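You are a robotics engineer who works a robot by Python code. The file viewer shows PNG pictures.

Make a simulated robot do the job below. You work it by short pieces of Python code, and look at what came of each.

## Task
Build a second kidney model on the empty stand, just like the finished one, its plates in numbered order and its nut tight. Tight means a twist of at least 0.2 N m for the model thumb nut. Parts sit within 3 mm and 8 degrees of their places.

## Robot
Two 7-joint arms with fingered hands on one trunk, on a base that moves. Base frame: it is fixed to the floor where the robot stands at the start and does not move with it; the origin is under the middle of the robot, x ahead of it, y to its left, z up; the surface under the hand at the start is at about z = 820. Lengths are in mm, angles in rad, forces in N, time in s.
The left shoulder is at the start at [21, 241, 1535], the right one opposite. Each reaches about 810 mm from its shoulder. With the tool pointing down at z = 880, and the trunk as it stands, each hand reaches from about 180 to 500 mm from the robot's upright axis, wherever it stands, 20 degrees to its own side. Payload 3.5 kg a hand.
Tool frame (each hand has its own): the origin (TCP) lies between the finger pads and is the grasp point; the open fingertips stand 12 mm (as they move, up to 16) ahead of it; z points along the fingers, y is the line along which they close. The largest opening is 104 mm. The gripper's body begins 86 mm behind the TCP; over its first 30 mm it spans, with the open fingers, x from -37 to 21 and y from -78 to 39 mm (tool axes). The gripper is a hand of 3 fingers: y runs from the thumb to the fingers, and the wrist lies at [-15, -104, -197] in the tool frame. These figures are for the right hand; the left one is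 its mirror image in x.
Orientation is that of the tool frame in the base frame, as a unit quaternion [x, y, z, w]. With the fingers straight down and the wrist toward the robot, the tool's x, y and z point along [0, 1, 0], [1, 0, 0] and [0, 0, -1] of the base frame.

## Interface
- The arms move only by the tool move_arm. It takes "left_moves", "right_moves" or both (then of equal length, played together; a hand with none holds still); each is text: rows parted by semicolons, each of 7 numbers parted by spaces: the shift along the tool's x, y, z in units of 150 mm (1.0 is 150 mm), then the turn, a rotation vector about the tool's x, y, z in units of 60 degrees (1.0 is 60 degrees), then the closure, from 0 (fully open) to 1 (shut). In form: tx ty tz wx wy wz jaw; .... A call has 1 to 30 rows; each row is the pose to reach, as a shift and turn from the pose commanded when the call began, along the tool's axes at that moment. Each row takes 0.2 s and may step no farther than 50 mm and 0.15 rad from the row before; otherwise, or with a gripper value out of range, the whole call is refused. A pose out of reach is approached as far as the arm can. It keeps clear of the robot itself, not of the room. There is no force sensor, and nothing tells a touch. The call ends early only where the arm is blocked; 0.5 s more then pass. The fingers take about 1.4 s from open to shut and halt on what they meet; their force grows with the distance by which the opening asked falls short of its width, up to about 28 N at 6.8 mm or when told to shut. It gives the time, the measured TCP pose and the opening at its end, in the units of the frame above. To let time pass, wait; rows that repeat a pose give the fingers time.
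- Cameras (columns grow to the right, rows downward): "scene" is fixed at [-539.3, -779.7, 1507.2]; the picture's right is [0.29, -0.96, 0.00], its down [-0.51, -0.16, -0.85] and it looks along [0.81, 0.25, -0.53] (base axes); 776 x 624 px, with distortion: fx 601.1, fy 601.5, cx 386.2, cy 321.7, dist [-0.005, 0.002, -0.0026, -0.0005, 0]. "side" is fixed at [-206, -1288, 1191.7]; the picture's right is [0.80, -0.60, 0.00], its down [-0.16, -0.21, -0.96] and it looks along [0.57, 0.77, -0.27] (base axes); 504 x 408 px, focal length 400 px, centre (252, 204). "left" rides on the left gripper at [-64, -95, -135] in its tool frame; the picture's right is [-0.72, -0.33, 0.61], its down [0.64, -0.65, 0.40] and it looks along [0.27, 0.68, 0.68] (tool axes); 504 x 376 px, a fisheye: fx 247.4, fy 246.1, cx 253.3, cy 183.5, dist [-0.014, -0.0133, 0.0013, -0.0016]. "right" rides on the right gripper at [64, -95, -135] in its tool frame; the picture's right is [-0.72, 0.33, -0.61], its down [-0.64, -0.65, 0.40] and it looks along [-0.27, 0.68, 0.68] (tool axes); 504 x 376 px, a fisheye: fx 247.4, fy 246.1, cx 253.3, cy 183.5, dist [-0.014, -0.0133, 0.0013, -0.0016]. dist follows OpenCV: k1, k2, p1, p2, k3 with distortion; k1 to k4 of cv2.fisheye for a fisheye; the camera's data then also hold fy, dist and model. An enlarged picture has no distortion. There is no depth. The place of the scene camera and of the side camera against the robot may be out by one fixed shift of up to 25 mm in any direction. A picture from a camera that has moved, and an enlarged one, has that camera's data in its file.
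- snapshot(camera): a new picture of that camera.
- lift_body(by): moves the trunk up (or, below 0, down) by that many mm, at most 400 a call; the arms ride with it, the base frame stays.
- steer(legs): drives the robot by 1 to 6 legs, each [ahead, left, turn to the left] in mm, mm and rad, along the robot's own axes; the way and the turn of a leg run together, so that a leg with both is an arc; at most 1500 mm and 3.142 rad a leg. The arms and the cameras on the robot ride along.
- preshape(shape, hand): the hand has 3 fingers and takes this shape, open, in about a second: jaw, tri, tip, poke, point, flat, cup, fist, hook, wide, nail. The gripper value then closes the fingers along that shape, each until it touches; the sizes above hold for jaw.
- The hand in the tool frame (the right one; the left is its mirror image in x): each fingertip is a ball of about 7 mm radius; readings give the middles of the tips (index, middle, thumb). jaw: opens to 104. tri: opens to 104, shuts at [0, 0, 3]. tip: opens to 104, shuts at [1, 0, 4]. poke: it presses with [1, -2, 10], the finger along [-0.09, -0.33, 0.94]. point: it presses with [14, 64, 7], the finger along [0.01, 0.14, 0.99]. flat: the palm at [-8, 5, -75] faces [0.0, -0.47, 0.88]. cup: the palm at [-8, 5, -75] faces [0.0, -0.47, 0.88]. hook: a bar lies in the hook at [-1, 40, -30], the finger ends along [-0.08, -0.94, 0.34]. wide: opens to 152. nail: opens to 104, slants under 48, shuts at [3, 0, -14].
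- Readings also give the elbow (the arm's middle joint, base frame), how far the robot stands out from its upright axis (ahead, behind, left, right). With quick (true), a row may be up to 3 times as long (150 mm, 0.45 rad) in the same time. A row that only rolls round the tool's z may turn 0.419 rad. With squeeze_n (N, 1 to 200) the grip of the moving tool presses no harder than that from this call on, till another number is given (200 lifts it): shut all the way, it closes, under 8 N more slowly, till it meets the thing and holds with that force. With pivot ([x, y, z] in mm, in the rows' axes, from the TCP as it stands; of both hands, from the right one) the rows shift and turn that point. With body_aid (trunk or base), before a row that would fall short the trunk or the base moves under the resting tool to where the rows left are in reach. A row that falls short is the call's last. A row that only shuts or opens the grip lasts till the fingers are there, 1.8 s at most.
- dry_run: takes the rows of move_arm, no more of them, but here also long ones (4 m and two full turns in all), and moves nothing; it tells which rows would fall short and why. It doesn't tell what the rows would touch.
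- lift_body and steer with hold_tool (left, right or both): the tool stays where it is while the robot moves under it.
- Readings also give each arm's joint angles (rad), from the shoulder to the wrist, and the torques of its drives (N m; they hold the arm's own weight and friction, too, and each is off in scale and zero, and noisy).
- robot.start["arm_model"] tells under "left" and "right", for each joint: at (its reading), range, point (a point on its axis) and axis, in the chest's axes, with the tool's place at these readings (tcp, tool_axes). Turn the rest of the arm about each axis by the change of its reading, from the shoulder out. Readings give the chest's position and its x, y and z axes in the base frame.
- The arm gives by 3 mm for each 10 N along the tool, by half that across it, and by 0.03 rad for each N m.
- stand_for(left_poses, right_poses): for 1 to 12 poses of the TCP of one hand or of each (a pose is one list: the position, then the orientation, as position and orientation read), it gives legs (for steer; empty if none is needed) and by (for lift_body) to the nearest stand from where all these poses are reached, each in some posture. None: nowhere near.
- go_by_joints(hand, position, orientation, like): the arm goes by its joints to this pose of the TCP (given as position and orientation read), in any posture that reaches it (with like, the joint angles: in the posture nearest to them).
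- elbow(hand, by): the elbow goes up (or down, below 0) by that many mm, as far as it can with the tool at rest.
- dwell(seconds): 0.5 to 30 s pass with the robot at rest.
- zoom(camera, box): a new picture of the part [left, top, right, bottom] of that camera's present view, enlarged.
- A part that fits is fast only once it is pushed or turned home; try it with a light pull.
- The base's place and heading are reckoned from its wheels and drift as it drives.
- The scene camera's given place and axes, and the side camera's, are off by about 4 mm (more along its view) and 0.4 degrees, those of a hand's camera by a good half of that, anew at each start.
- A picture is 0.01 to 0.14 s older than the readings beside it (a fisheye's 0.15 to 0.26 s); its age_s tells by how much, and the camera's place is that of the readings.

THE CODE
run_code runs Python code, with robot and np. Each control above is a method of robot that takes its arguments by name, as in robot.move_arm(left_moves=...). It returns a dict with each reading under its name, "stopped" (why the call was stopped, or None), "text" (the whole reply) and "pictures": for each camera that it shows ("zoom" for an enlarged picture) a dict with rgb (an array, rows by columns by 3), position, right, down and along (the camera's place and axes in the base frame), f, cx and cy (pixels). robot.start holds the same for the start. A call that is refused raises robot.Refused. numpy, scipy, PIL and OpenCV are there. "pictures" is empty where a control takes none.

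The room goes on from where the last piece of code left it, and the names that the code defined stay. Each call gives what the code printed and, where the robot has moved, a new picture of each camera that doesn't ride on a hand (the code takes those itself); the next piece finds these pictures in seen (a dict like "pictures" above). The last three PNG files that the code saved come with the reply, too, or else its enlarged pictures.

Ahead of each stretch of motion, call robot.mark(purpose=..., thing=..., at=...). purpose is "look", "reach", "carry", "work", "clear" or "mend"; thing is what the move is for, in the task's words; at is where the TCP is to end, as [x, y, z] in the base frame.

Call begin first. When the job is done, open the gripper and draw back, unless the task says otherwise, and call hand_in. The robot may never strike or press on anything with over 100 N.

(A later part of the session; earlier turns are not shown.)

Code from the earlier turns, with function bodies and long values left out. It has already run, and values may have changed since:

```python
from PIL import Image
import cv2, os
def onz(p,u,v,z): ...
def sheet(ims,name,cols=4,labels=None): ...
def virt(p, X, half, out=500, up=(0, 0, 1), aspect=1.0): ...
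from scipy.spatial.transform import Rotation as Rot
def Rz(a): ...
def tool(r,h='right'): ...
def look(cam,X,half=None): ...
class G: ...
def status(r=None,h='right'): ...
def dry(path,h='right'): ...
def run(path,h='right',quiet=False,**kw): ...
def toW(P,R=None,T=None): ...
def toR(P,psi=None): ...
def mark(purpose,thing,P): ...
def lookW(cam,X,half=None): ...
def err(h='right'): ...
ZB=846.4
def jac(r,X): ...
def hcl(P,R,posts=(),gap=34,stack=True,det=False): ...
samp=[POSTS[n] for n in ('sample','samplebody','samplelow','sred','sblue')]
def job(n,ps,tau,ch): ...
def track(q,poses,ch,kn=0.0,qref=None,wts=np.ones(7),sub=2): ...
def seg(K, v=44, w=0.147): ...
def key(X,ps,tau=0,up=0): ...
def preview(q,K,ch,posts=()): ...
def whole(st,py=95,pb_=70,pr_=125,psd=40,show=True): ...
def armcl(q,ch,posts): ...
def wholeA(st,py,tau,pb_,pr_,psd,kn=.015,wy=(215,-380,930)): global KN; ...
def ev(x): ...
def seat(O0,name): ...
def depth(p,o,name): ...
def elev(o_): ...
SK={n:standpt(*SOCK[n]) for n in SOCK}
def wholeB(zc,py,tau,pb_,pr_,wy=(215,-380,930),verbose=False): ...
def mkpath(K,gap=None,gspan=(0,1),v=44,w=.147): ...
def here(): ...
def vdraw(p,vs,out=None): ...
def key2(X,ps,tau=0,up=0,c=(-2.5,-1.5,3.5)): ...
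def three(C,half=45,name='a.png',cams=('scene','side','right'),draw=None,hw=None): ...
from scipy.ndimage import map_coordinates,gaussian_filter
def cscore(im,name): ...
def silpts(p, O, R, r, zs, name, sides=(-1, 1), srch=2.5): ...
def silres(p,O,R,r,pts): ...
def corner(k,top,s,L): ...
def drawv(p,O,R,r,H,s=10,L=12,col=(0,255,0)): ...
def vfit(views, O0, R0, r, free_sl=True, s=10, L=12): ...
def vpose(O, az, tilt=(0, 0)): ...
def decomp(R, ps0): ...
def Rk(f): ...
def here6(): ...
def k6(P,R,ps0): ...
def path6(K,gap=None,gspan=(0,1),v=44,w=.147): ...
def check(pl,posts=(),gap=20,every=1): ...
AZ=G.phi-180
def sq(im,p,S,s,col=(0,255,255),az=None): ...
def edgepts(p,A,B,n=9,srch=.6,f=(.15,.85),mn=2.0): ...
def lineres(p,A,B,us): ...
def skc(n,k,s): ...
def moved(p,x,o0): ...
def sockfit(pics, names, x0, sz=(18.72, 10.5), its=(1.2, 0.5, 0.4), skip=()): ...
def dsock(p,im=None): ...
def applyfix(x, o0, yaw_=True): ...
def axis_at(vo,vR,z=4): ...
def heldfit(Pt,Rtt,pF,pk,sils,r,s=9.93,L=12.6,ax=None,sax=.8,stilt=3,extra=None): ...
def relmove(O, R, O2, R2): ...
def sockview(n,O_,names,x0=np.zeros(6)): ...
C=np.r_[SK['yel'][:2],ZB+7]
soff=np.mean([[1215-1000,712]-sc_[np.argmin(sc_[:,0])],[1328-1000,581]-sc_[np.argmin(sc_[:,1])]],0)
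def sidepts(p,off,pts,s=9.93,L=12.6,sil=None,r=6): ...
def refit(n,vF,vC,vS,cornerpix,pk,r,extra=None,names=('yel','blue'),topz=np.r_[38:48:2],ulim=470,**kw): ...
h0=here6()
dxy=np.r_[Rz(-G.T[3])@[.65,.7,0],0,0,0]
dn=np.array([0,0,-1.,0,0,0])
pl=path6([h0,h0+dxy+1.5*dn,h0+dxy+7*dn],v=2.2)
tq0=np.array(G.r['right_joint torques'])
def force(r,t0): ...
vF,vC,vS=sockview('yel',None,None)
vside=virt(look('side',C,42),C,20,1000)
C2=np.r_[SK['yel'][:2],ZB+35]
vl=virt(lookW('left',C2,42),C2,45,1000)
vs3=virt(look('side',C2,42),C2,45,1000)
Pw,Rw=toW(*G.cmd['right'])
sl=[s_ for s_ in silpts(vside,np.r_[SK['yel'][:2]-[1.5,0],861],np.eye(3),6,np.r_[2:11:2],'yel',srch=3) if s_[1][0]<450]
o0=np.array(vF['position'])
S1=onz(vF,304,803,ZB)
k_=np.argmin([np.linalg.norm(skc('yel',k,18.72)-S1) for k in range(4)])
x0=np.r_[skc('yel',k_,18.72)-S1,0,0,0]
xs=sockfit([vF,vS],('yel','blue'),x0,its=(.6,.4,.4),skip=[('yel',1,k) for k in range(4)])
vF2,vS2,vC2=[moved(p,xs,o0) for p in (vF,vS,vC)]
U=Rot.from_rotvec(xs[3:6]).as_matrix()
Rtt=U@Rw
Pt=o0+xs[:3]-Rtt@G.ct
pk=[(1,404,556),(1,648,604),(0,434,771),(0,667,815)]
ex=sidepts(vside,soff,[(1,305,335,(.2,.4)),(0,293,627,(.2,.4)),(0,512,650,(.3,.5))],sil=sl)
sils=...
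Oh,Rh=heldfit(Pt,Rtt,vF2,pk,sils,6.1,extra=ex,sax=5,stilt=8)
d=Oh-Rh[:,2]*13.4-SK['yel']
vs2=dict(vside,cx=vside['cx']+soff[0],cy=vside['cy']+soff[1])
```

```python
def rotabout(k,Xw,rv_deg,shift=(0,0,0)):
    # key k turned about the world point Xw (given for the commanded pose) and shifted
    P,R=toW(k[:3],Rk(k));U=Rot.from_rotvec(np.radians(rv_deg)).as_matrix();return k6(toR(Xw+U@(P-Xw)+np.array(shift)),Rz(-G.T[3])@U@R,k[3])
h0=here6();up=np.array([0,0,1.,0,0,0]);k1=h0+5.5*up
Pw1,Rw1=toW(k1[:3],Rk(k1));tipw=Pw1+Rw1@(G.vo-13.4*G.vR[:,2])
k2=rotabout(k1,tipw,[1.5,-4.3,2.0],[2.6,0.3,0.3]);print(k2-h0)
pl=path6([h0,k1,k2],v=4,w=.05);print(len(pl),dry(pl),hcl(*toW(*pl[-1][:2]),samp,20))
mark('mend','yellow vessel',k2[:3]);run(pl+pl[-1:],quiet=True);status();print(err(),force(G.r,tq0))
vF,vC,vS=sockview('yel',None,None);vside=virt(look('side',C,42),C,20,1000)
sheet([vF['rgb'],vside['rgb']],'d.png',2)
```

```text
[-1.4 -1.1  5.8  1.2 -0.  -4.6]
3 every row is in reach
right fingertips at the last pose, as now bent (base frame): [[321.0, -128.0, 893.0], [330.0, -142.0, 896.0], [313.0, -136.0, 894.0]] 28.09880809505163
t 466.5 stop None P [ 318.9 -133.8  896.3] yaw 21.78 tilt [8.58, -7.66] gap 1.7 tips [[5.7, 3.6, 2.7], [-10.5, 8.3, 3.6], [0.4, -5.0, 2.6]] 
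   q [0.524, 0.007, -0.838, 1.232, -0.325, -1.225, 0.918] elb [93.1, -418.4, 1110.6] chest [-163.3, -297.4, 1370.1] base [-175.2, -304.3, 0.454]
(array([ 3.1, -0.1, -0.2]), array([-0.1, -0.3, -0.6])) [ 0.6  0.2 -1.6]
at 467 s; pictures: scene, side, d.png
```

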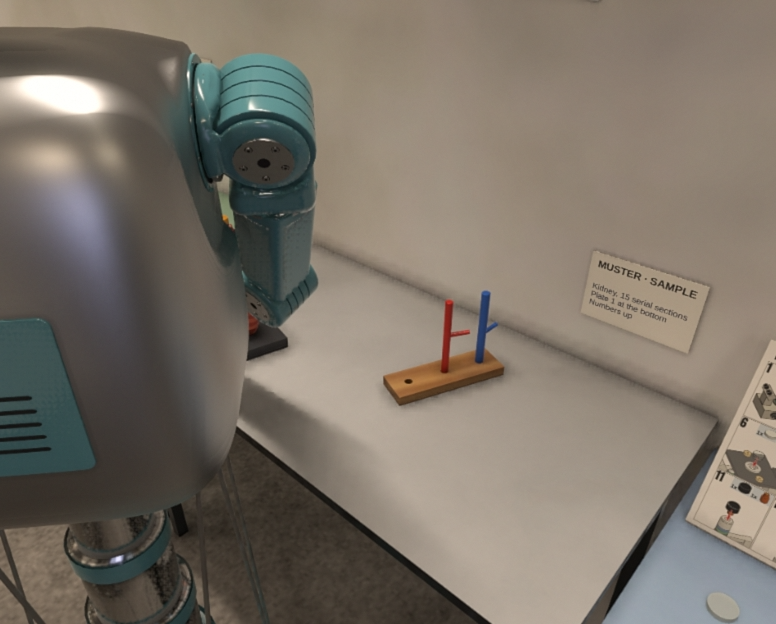

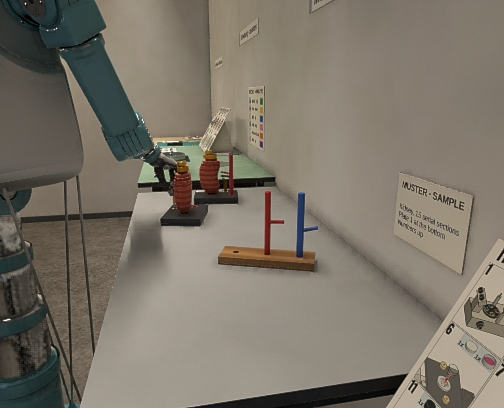

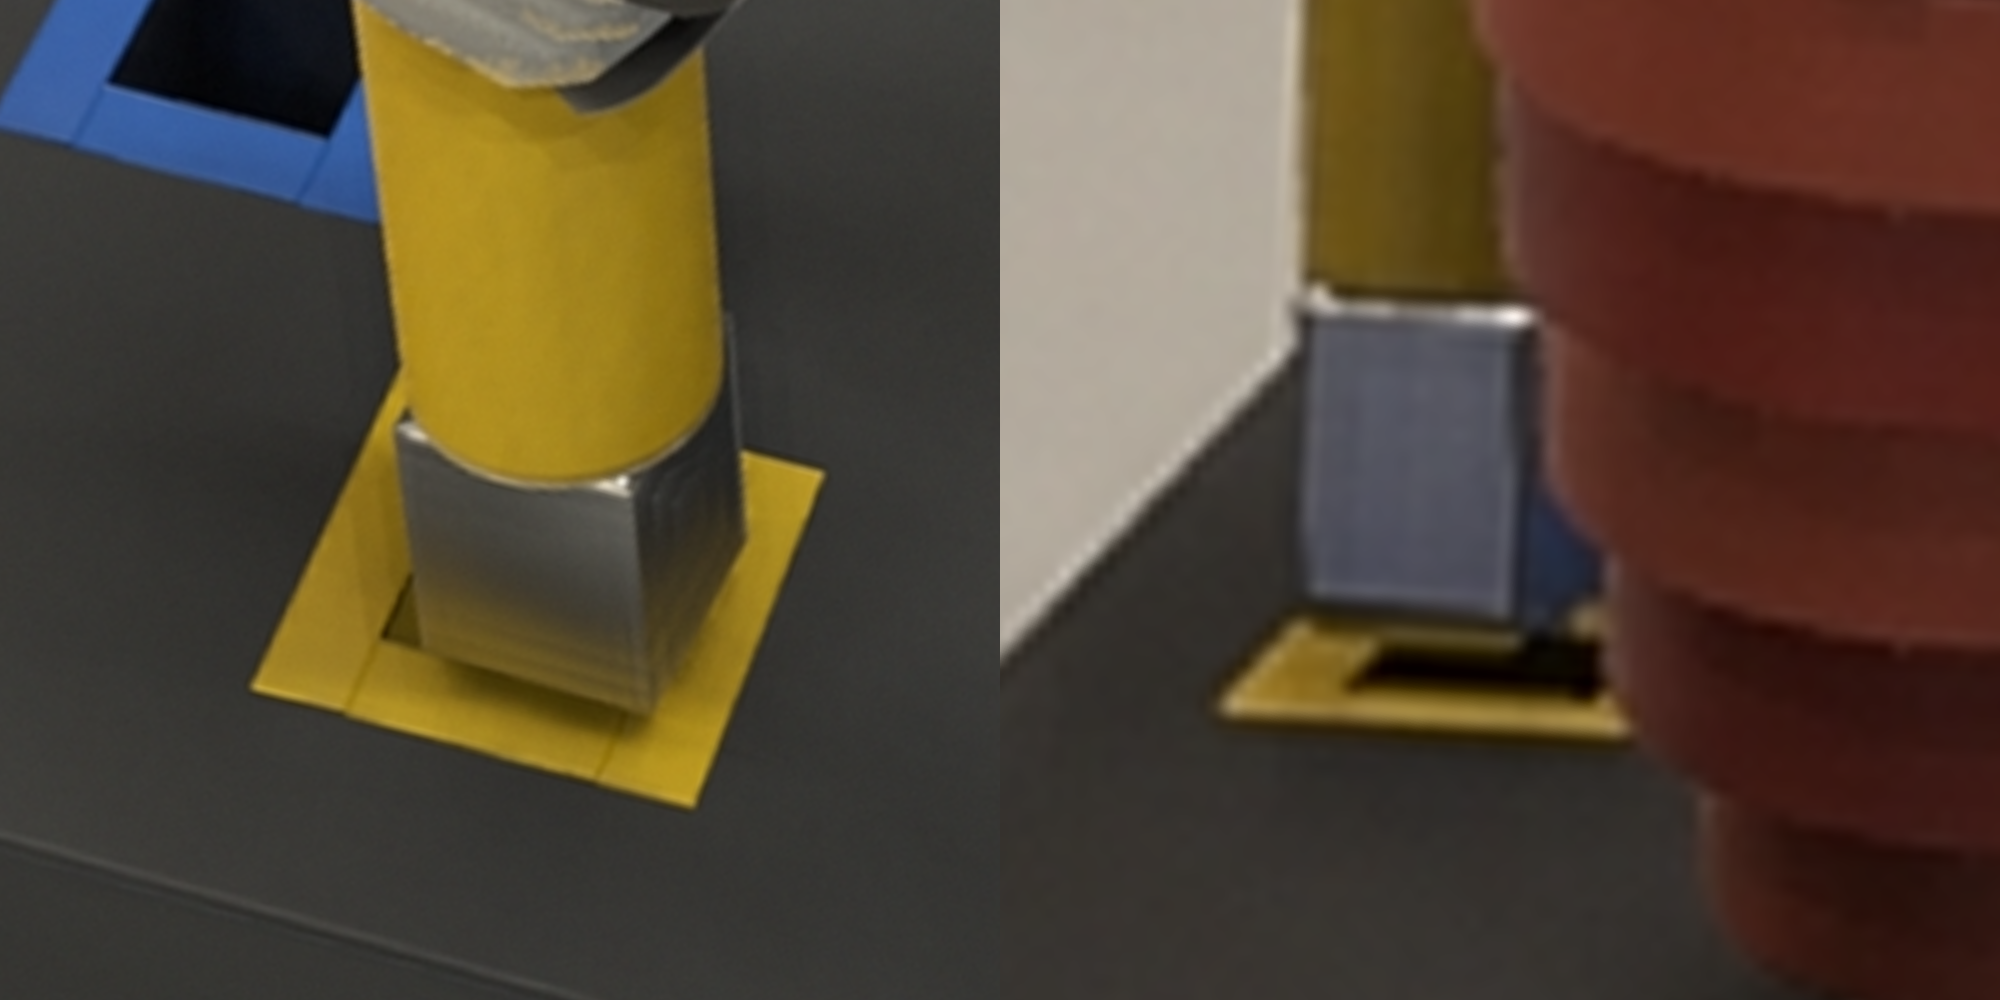

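```python
def refit2(n,vF,vC,vS,cornerpix,pk,r,ex,names=('yel','blue'),topz=np.r_[40:49:2],ulim=470,sax=4,skipin=True,H=50):
    o0=np.array(vF['position']);S1=onz(vF,*cornerpix,ZB);k_=np.argmin([np.linalg.norm(skc(n,k,18.72)-S1) for k in range(4)]);x0=np.r_[skc(n,k_,18.72)-S1,0,0,0]
    xs=sockfit([vF,vS],names,x0,its=(.7,.4,.4),skip=[(n,1,k) for k in range(4)] if skipin else ());vF2,vS2,vC2=[moved(p,xs,o0) for p in (vF,vS,vC)]
    Pw,Rw=toW(*G.cmd['right']);U=Rot.from_rotvec(xs[3:6]).as_matrix();Rtt=U@Rw;Pt=o0+xs[:3]-Rtt@G.ct;print('tool vs command',Pt-Pw)
    for it in range(2):
        if it==0: sils=[]
        else: sils=[(vF2,silpts(vF2,Oh,Rh,r,np.r_[2:15:2],n)),(vC2,[s_ for s_ in silpts(vC2,Oh,Rh,r,topz,n) if s_[1][0]<ulim])]
        Oh,Rh=heldfit(Pt,Rtt,vF2,pk,sils,r+.15,extra=ex,sax=sax,stilt=8);G.vo=Rtt.T@(Oh-Pt);G.vR=Rtt.T@Rh
    d=Oh-Rh[:,2]*13.4-SK[n];print('tip - socket',d.round(2).tolist(),'in socket axes',(Rz(-np.radians(G.phi))@d).round(2).tolist());G.dP=Pt-Pw
    return Oh,Rh,vF2,vC2
sl=[s_ for s_ in silpts(vside,np.r_[SK['yel'][:2]-[1.5,0],861],np.eye(3),6,np.r_[2:11:2],'yel',srch=3) if s_[1][0]<450]
Oh,Rh,vF2,vC2=refit2('yel',vF,vC,vS,(250,688),[(1,396,428),(1,634,491),(0,423,649),(0,651,712),(0,747,538),(1,732,314)],6,sidepts(vside,soff,[(1,298,312,(.2,.4)),(0,303,594,(.2,.4)),(0,520,618,(.3,.5))],sil=sl))
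vs2=dict(vside,cx=vside['cx']+soff[0],cy=vside['cy']+soff[1])
sheet([dsock(x,drawv(x,Oh,Rh,6,50,9.93,12.6)) for x in (vF2,vs2)],'e.png',2)
vl=virt(lookW('left',C2,42),C2,45,1000);sheet([drawv(vC2,Oh,Rh,6,50,9.93,12.6),vl['rgb']],'d.png',2)
```

```text
cam [3.04, 3.86, 1.41] [-0.03, 1.0, -0.75] size [-0.04, 0.02] sd [0.34, 0.91, 1.35] n 97 med 0.33
tool vs command [ 0.4  2.1 -0.8]
O [327.3, -146.69, 861.1] tip [326.19, -147.47, 847.57] tilt [4.67, 3.29] az -133.9 dr 0.00 sd [0.09, 0.06, 0.14] [0.39, 0.45, 0.52] rms 1.24 axis [-4.4, 3.1, 4.0]
O [327.31, -146.66, 861.1] tip [326.19, -147.45, 847.57] tilt [4.73, 3.34] az -133.8 dr 0.11 sd [0.09, 0.05, 0.14] [0.22, 0.43, 0.52] rms 1.13 axis [-4.3, 3.1, 4.0]
tip - socket [-3.08, -0.73, 1.37] in socket axes [-2.51, 1.93, 1.37]
at 467 s; pictures: e.png, d.png
```

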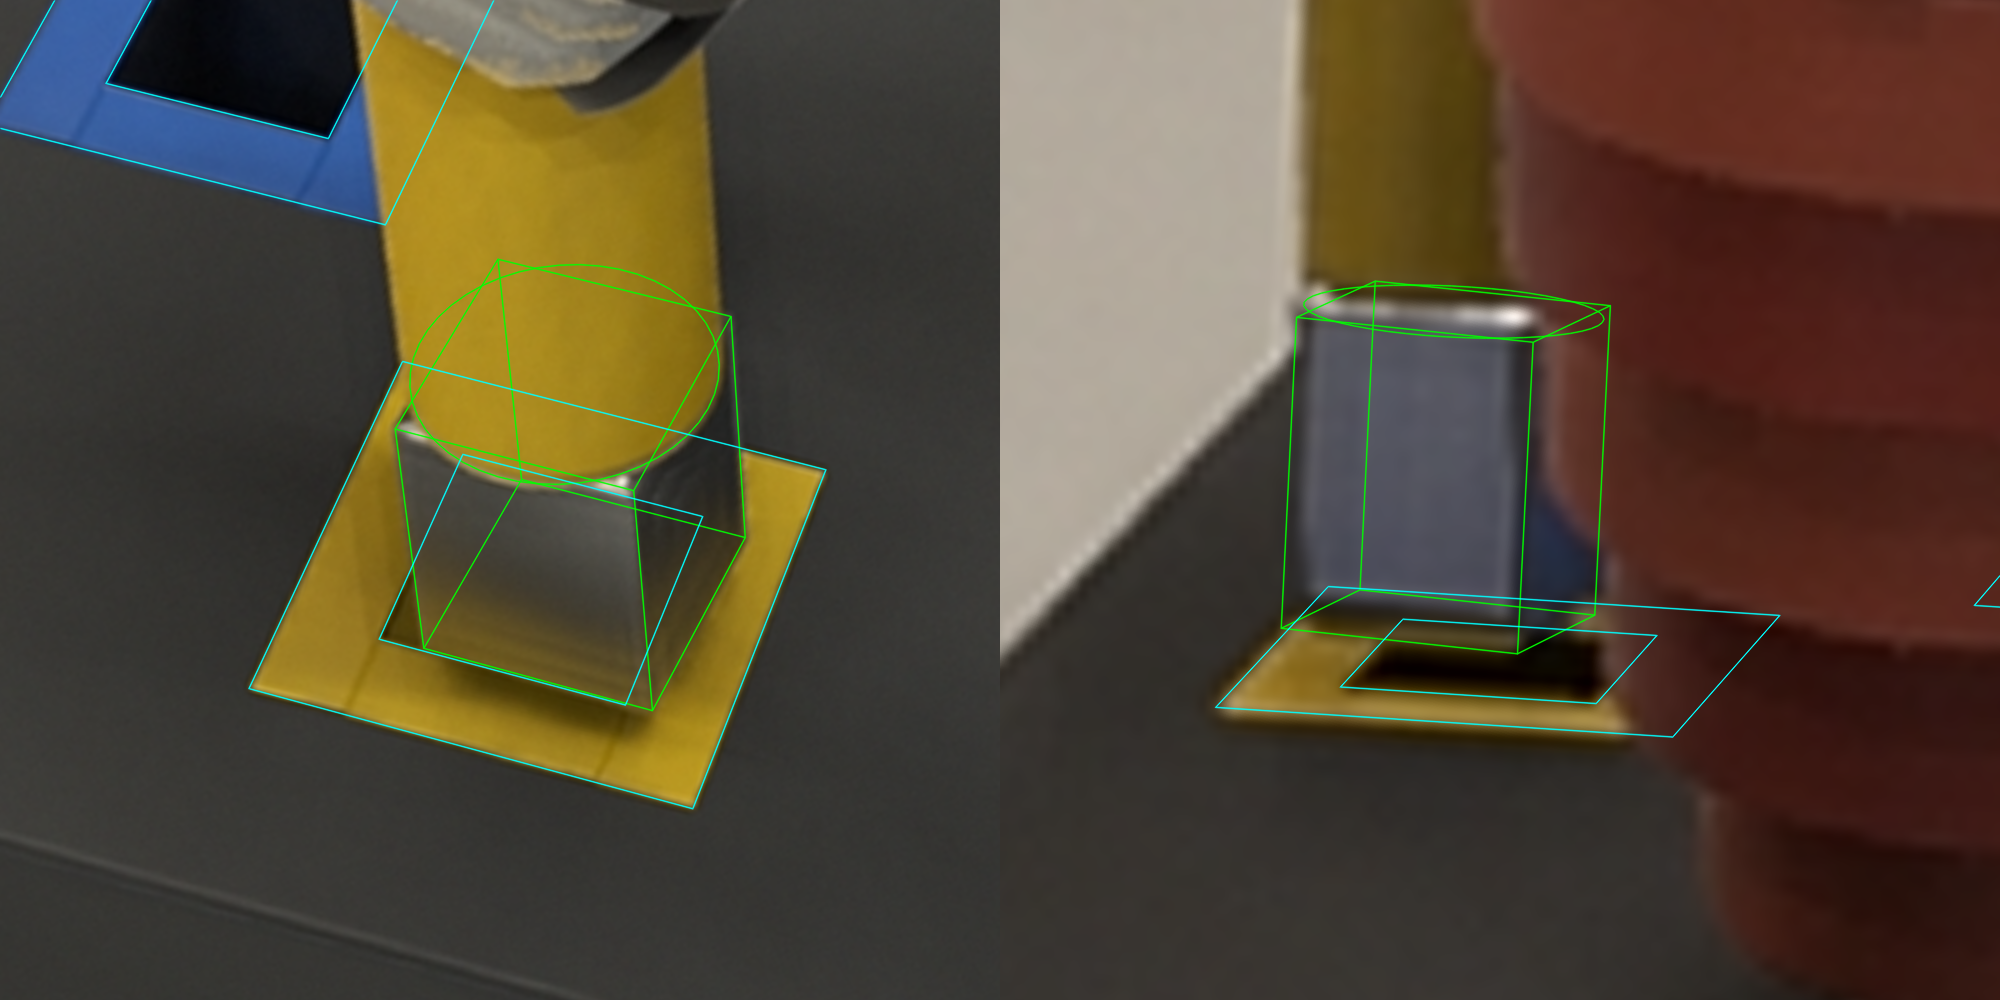

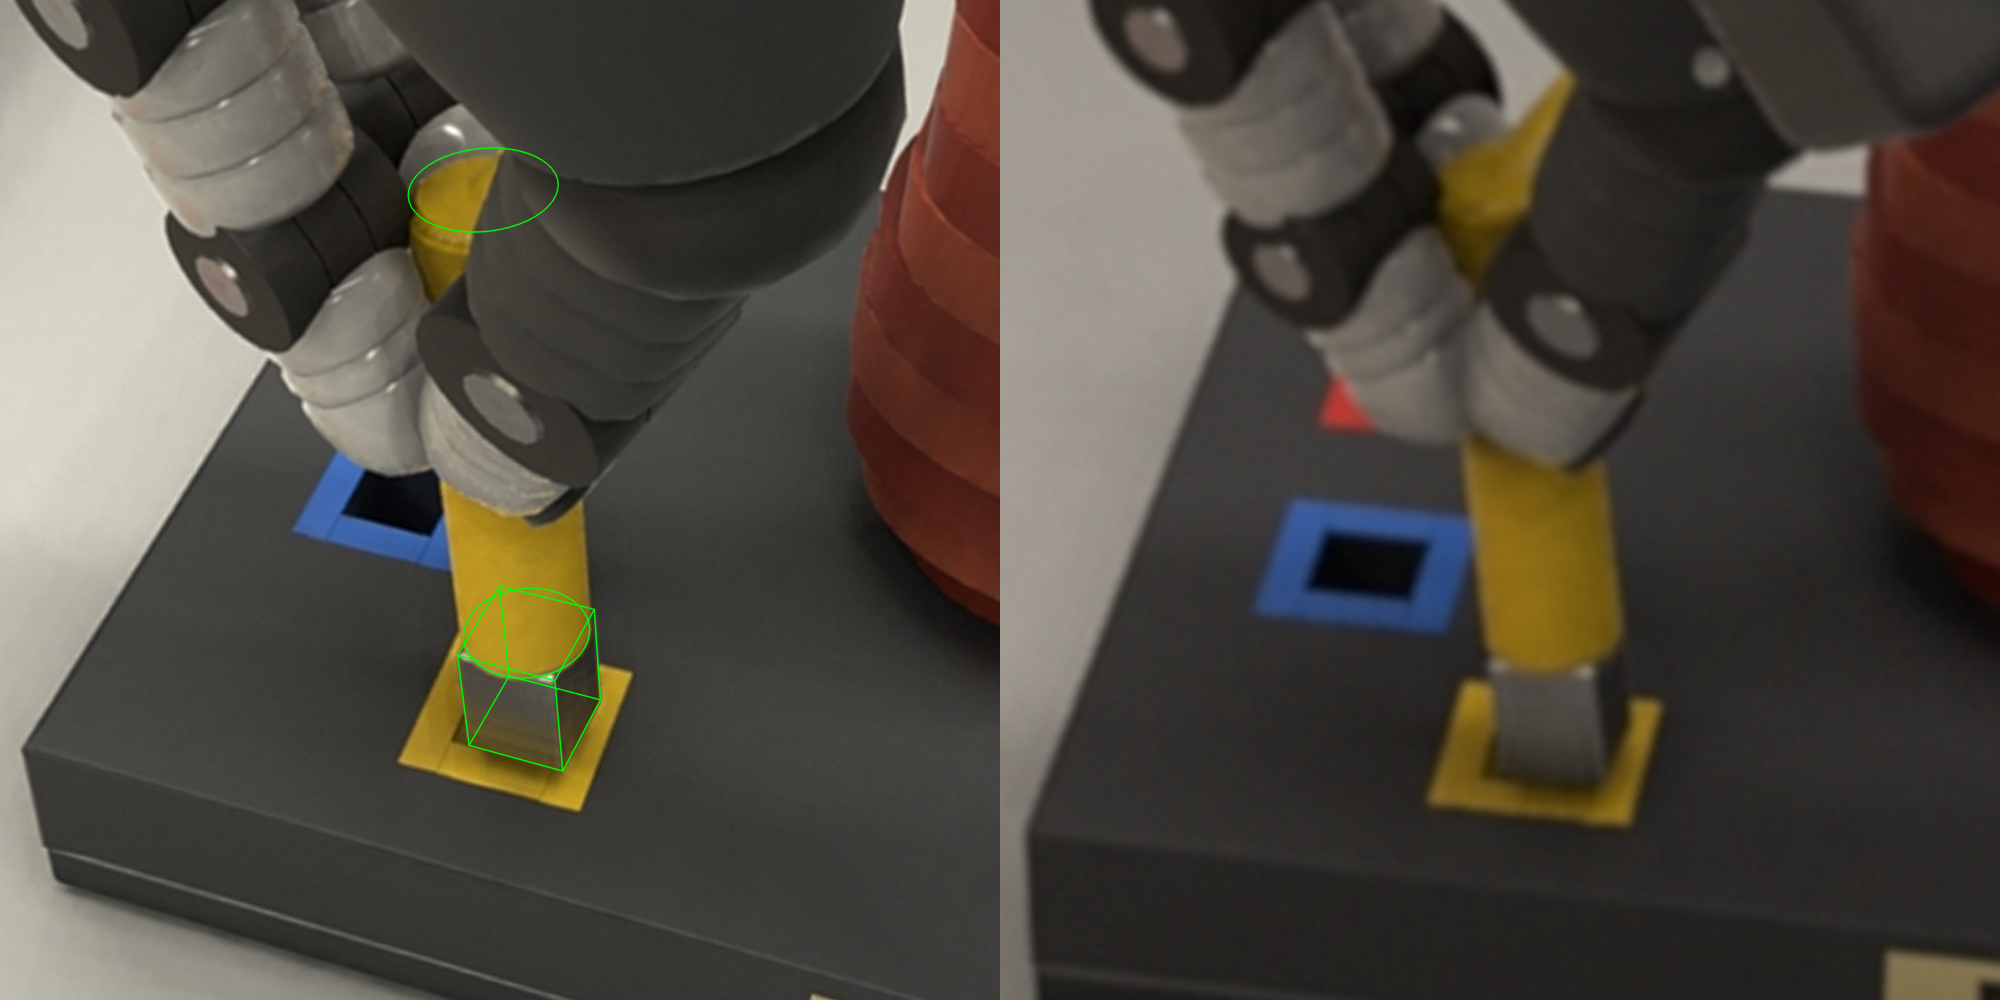

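```python
vs3=virt(look('side',C2,42),C2-[0,0,12],28,1000)
k3=vs3['f']/vside['f'];soff3=soff*k3
im=gaussian_filter(vs3['rgb'].astype(float).sum(2),1.5);pts=[]
for vv_ in range(380,700,20):
    row=im[vv_,300:460];g=-np.gradient(row);i=int(g.argmax());w=np.clip(g-.5*g[i],0,None);w[:max(i-8,0)]=0;w[i+9:]=0;pts.append((300+(np.arange(160)*w).sum()/w.sum(),vv_))
pts=np.array(pts);print(pts.round(1).tolist());print(np.degrees(np.polyfit(pts[:,1],pts[:,0],1)[0]))
im=vs3['rgb'].copy()
for u in pts: cv2.circle(im,tuple(u.astype(int)),2,(0,255,0))
Image.fromarray(im).save('d.png')
```

```text
[[361.3, 380.0], [360.3, 400.0], [359.4, 420.0], [358.8, 440.0], [357.8, 460.0], [357.0, 480.0], [357.9, 500.0], [357.9, 520.0], [358.6, 540.0], [359.7, 560.0], [359.9, 580.0], [359.2, 600.0], [357.7, 620.0], [348.6, 640.0], [354.8, 660.0], [344.2, 680.0]]
-1.7962456991904712
at 467 s; pictures: d.png
```

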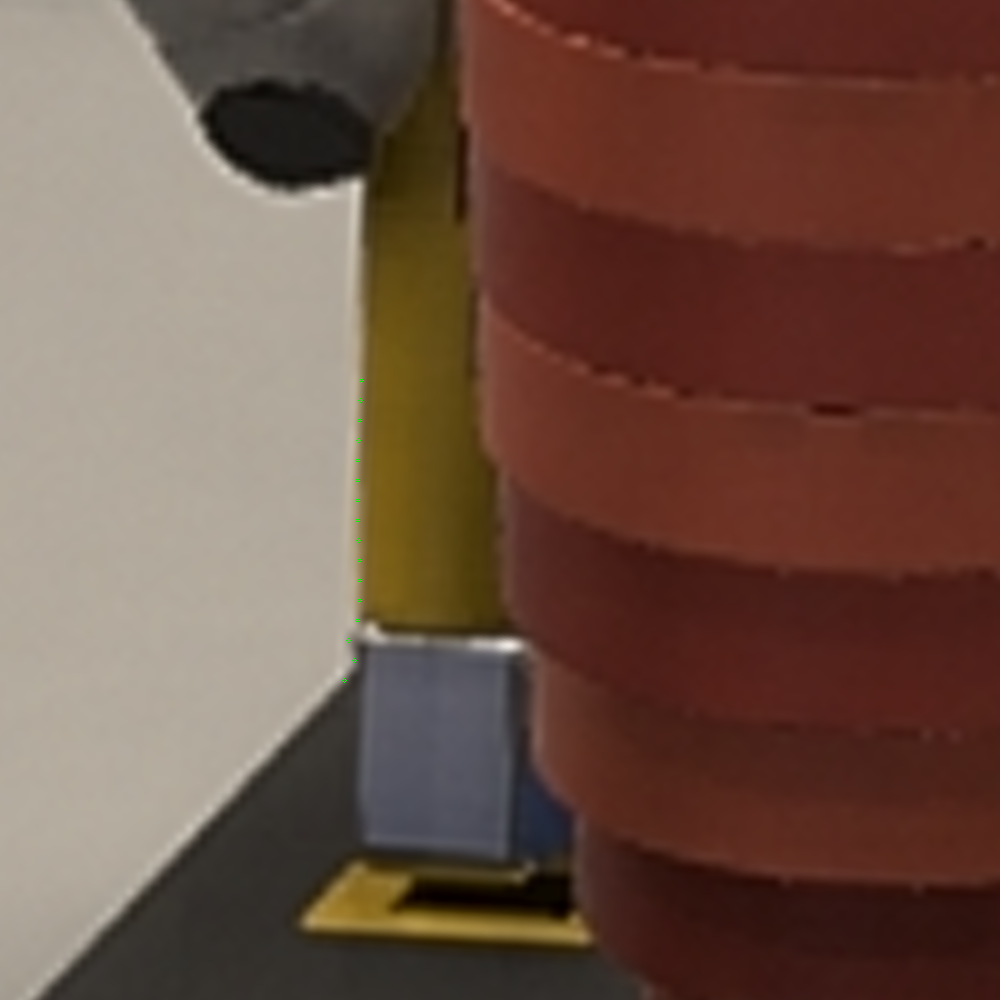

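```python
def sidesil(p,rows_,u0,u1,side=-1):
    im=gaussian_filter(p['rgb'].astype(float).sum(2),1.5);pts=[]
    for vv_ in rows_:
        row=im[vv_,u0:u1];g=side*np.gradient(row);i=int(g.argmax());w=np.clip(g-.5*g[i],0,None);w[:max(i-8,0)]=0;w[i+9:]=0;pts.append((u0+(np.arange(u1-u0)*w).sum()/w.sum(),vv_))
    return np.array(pts)
pts=sidesil(vs3,range(215,610,20),300,440)
def exlong(p,off,pts,r=6,sg=.1):
    def ex(O,R):
        e=np.array(silres(p,O,R,r,[(0,np.array(u)-off) for u in pts]));sd=np.sign(e.mean());e=e-sd*r
        return list((e-e.mean())/sg)+[e.mean()/.15]
    return ex
e1=sidepts(vside,soff,[(1,298,312,(.2,.4)),(0,303,594,(.2,.6)),(0,520,618,(.3,.6))]);e2=exlong(vs3,soff3,pts)
Oh,Rh,vF2,vC2=refit2('yel',vF,vC,vS,(250,688),[(1,396,428),(1,634,491),(0,423,649),(0,651,712),(0,747,538),(1,732,314)],6,lambda O,R:e1(O,R)+e2(O,R))
vs2=dict(vside,cx=vside['cx']+soff[0],cy=vside['cy']+soff[1])
sheet([dsock(x,drawv(x,Oh,Rh,6,50,9.93,12.6)) for x in (vF2,vs2)],'e.png',2)
```

```text
cam [3.04, 3.86, 1.41] [-0.03, 1.0, -0.75] size [-0.04, 0.02] sd [0.34, 0.91, 1.35] n 97 med 0.33
tool vs command [ 0.4  2.1 -0.8]
O [327.17, -146.65, 861.24] tip [326.53, -147.61, 847.68] tilt [2.68, 4.02] az -134.3 dr 0.00 sd [0.12, 0.07, 0.18] [0.37, 0.29, 0.57] rms 1.23 axis [-3.5, 1.9, 4.0]
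O [327.17, -146.62, 861.24] tip [326.54, -147.55, 847.68] tilt [2.66, 3.91] az -134.0 dr 0.08 sd [0.12, 0.06, 0.19] [0.2, 0.26, 0.61] rms 1.18 axis [-3.5, 1.9, 4.0]
tip - socket [-2.75, -0.82, 1.48] in socket axes [-2.37, 1.61, 1.48]
at 467 s; pictures: e.png
```

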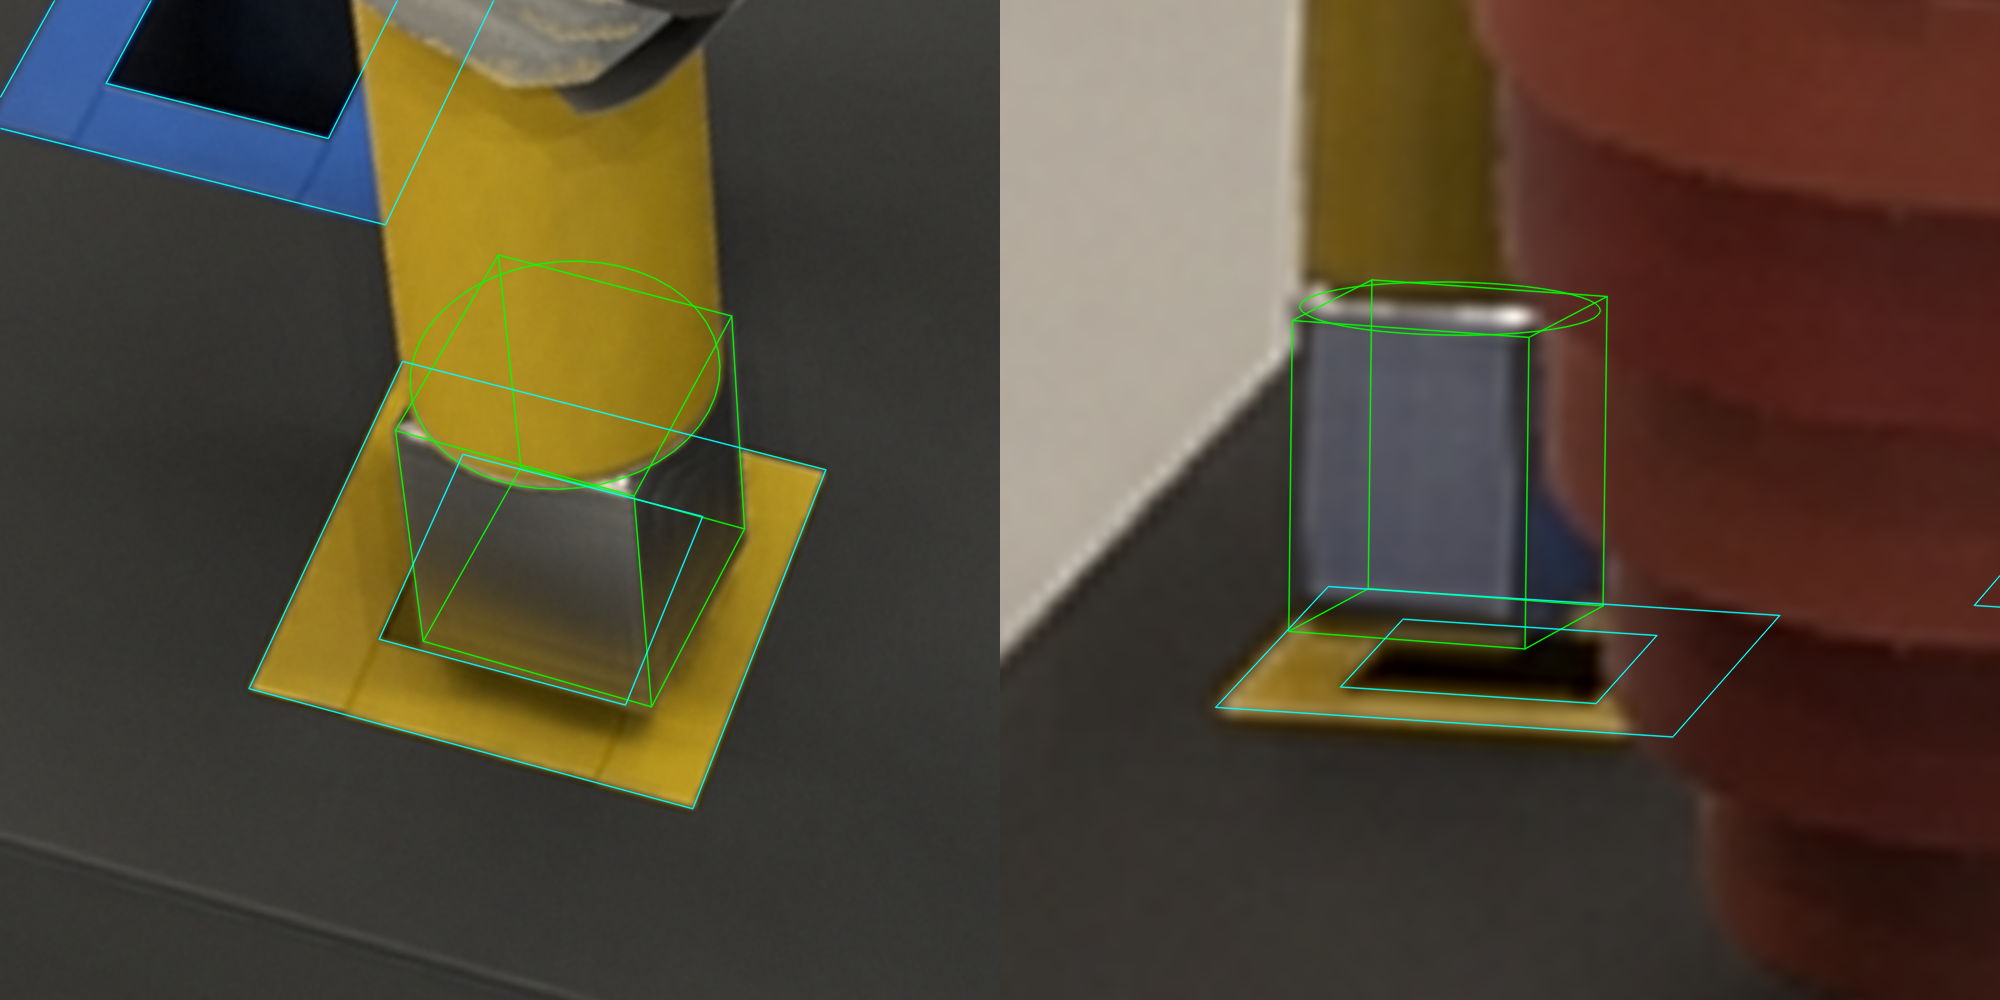

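```python
def correct(Oh,Rh,n,dz=0,gain=1,az=None,extra=(0,0,0)):
    tip=Oh-Rh[:,2]*13.4;U=Rz(np.radians(AZ if az is None else az))@Rh.T;rv=np.degrees(Rot.from_matrix(U).as_rotvec())*gain
    k=rotabout(here6(),tip-G.dP,rv,np.r_[(SK[n]-tip)[:2],dz]+extra);print('rv',rv.round(1),'dk',(k-here6()).round(1));return k
k2=correct(Oh,Rh,'yel',0.3)
pl=path6([here6(),k2],v=4,w=.05);print(len(pl),dry(pl),hcl(*toW(*pl[-1][:2]),samp,20))
run(pl+pl[-1:],quiet=True);status();print(err(),force(G.r,tq0))
def views(n):
    global vF,vC,vS,vside,vs3
    C=np.r_[SK[n][:2],ZB+7];vF,vC,vS=sockview(n,None,None);p=look('side',C+[0,0,10],42);vside=virt(p,C,20,1000);vs3=virt(p,C+[0,0,16],28,1000)
    sheet([vF['rgb'],vside['rgb']],'d.png',2)
views('yel')
```

```text
rv [ 4.  -2.5  4.9] dk [ 0.3 -2.9  0.5  4.3  2.8 -3.9]
3 every row is in reach
right fingertips at the last pose, as now bent (base frame): [[320.0, -130.0, 894.0], [331.0, -144.0, 896.0], [314.0, -139.0, 895.0]] 20.971621318362068
t 467.5 stop None P [ 318.3 -137.7  897.5] yaw 26.64 tilt [11.4, -2.82] gap 2.9 tips [[5.7, 3.6, 2.7], [-11.9, 7.4, 2.4], [0.2, -4.8, 0.4]] 
   q [0.469, 0.093, -0.85, 1.34, -0.318, -1.115, 0.906] elb [92.8, -449.6, 1102.7] chest [-163.2, -297.0, 1370.1] base [-175.2, -304.3, 0.454]
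(array([ 2.3, -1.1,  0.5]), array([-0.2, -0.3, -0.3])) [-1.4 -2.5  0.2]
at 468 s; pictures: scene, side, d.png
```

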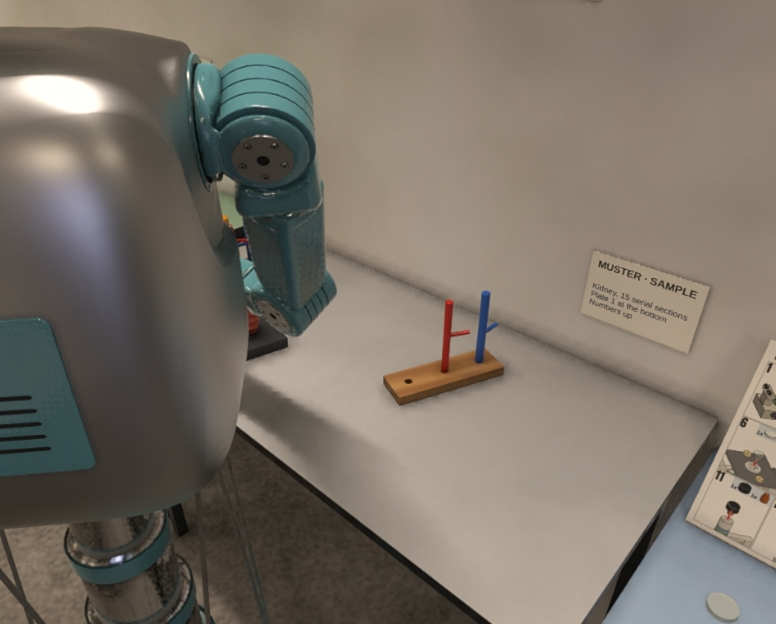

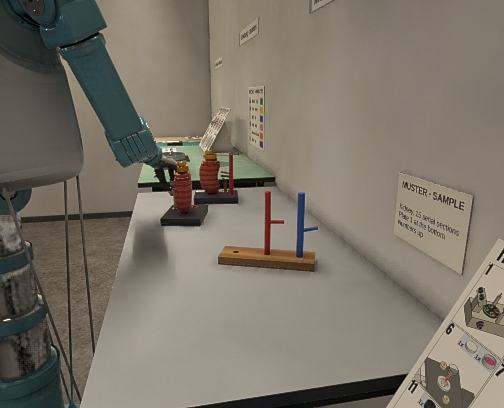

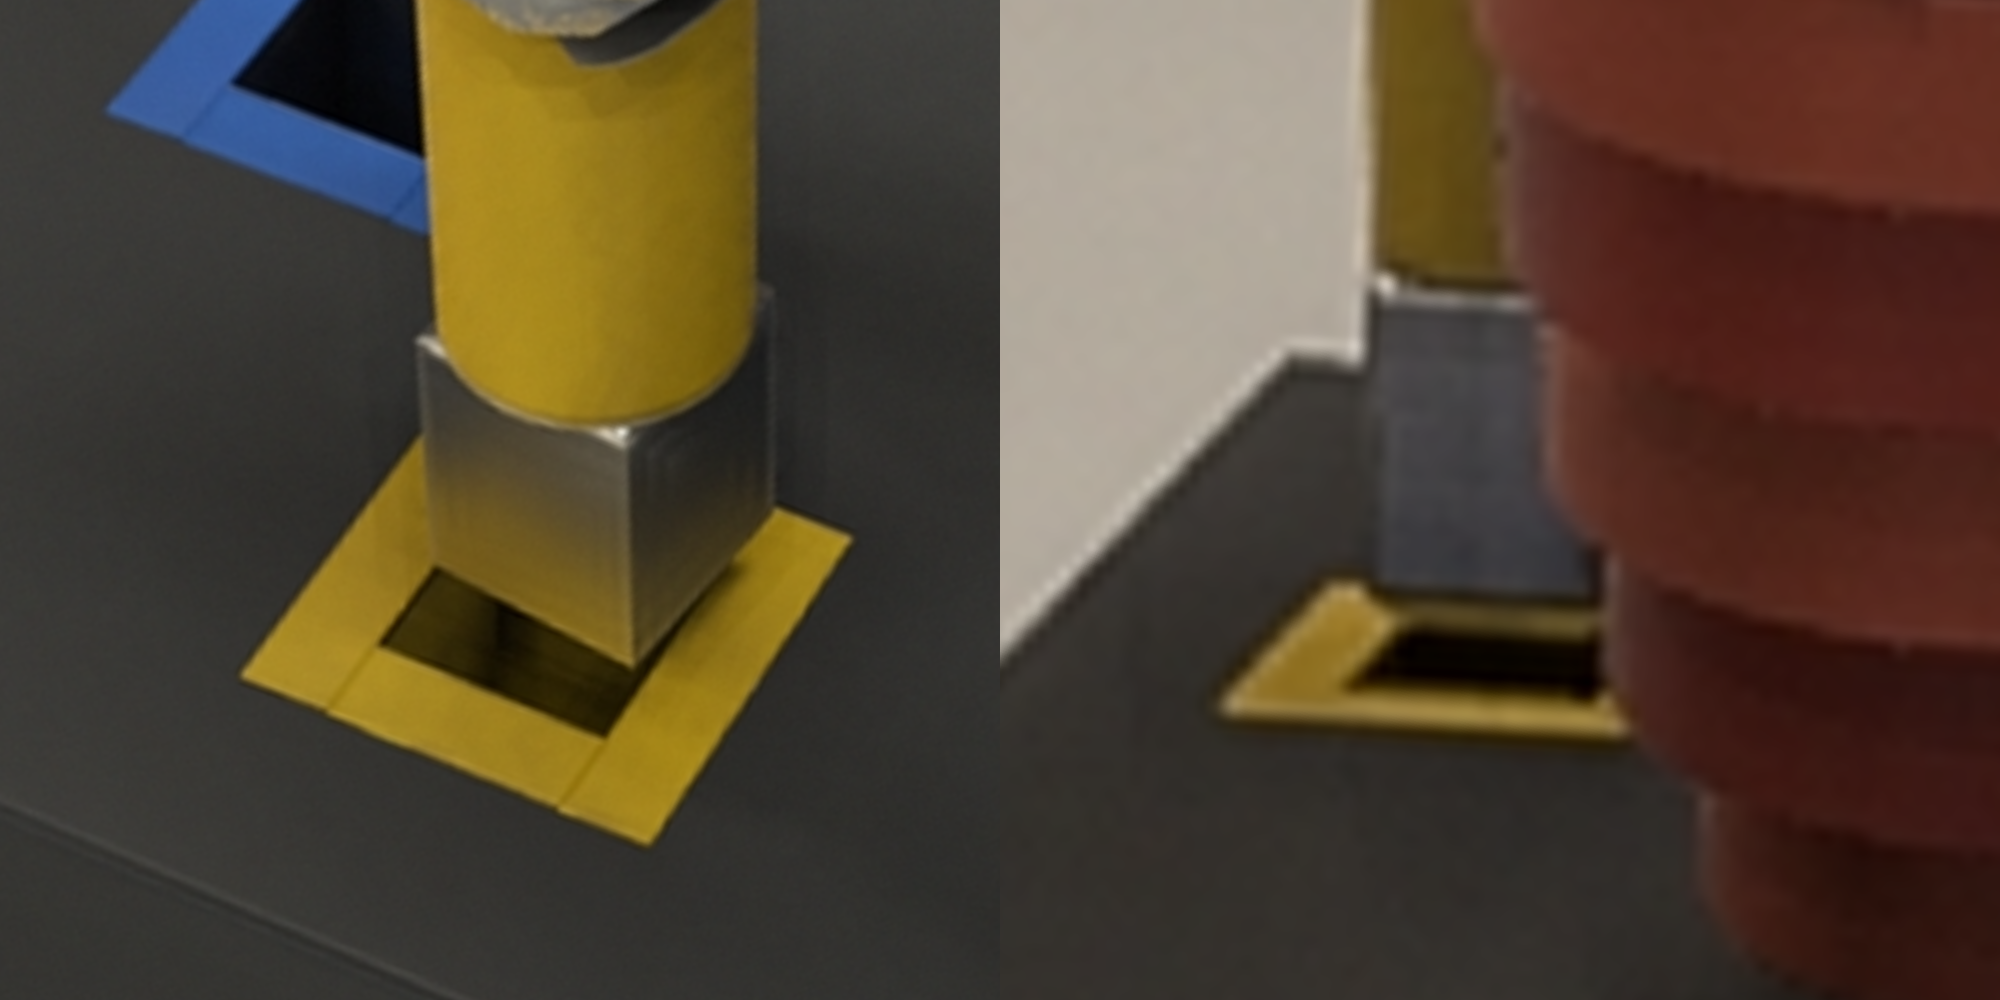

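```python
def sideex(pk,rows_,u0,u1,r=6):
    e1=sidepts(vside,soff,pk);pts=sidesil(vs3,rows_,u0,u1);e2=exlong(vs3,soff*vs3['f']/vside['f'],pts,r);return lambda O,R:e1(O,R)+e2(O,R)
Oh,Rh,vF2,vC2=refit2('yel',vF,vC,vS,(241,678),[(1,417,340),(1,629,443),(0,434,563),(0,635,668),(0,775,506),(1,773,290)],6,sideex([(1,368,297,(.2,.4)),(0,377,586,(.2,.6))],range(230,590,20),330,460),skipin=False)
vs2=dict(vside,cx=vside['cx']+soff[0],cy=vside['cy']+soff[1])
sheet([dsock(x,drawv(x,Oh,Rh,6,50,9.93,12.6)) for x in (vF2,vs2)],'e.png',2)
vl=virt(lookW('left',C2,42),C2,45,1000);sheet([drawv(vC2,Oh,Rh,6,50,9.93,12.6),vl['rgb']],'d.png',2)
```

```text
cam [-0.41, 3.93, -0.03] [-0.1, -0.11, -0.59] size [-0.01, -0.01] sd [0.16, 0.61, 0.89] n 143 med 0.30
tool vs command [-0.5  2.3  0.3]
O [329.68, -148.44, 862.66] tip [329.58, -149.03, 849.07] tilt [0.4, 2.49] az -136.4 dr 0.00 sd [0.15, 0.07, 0.18] [0.37, 0.28, 0.6] rms 0.84 axis [-4.5, 3.1, 4.0]
O [329.66, -148.44, 862.68] tip [329.61, -148.91, 849.09] tilt [0.22, 2.01] az -136.0 dr 0.07 sd [0.15, 0.06, 0.18] [0.21, 0.26, 0.63] rms 1.08 axis [-4.7, 2.8, 4.0]
tip - socket [0.31, -2.2, 2.89] in socket axes [-1.51, -1.63, 2.89]
at 468 s; pictures: e.png, d.png
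```

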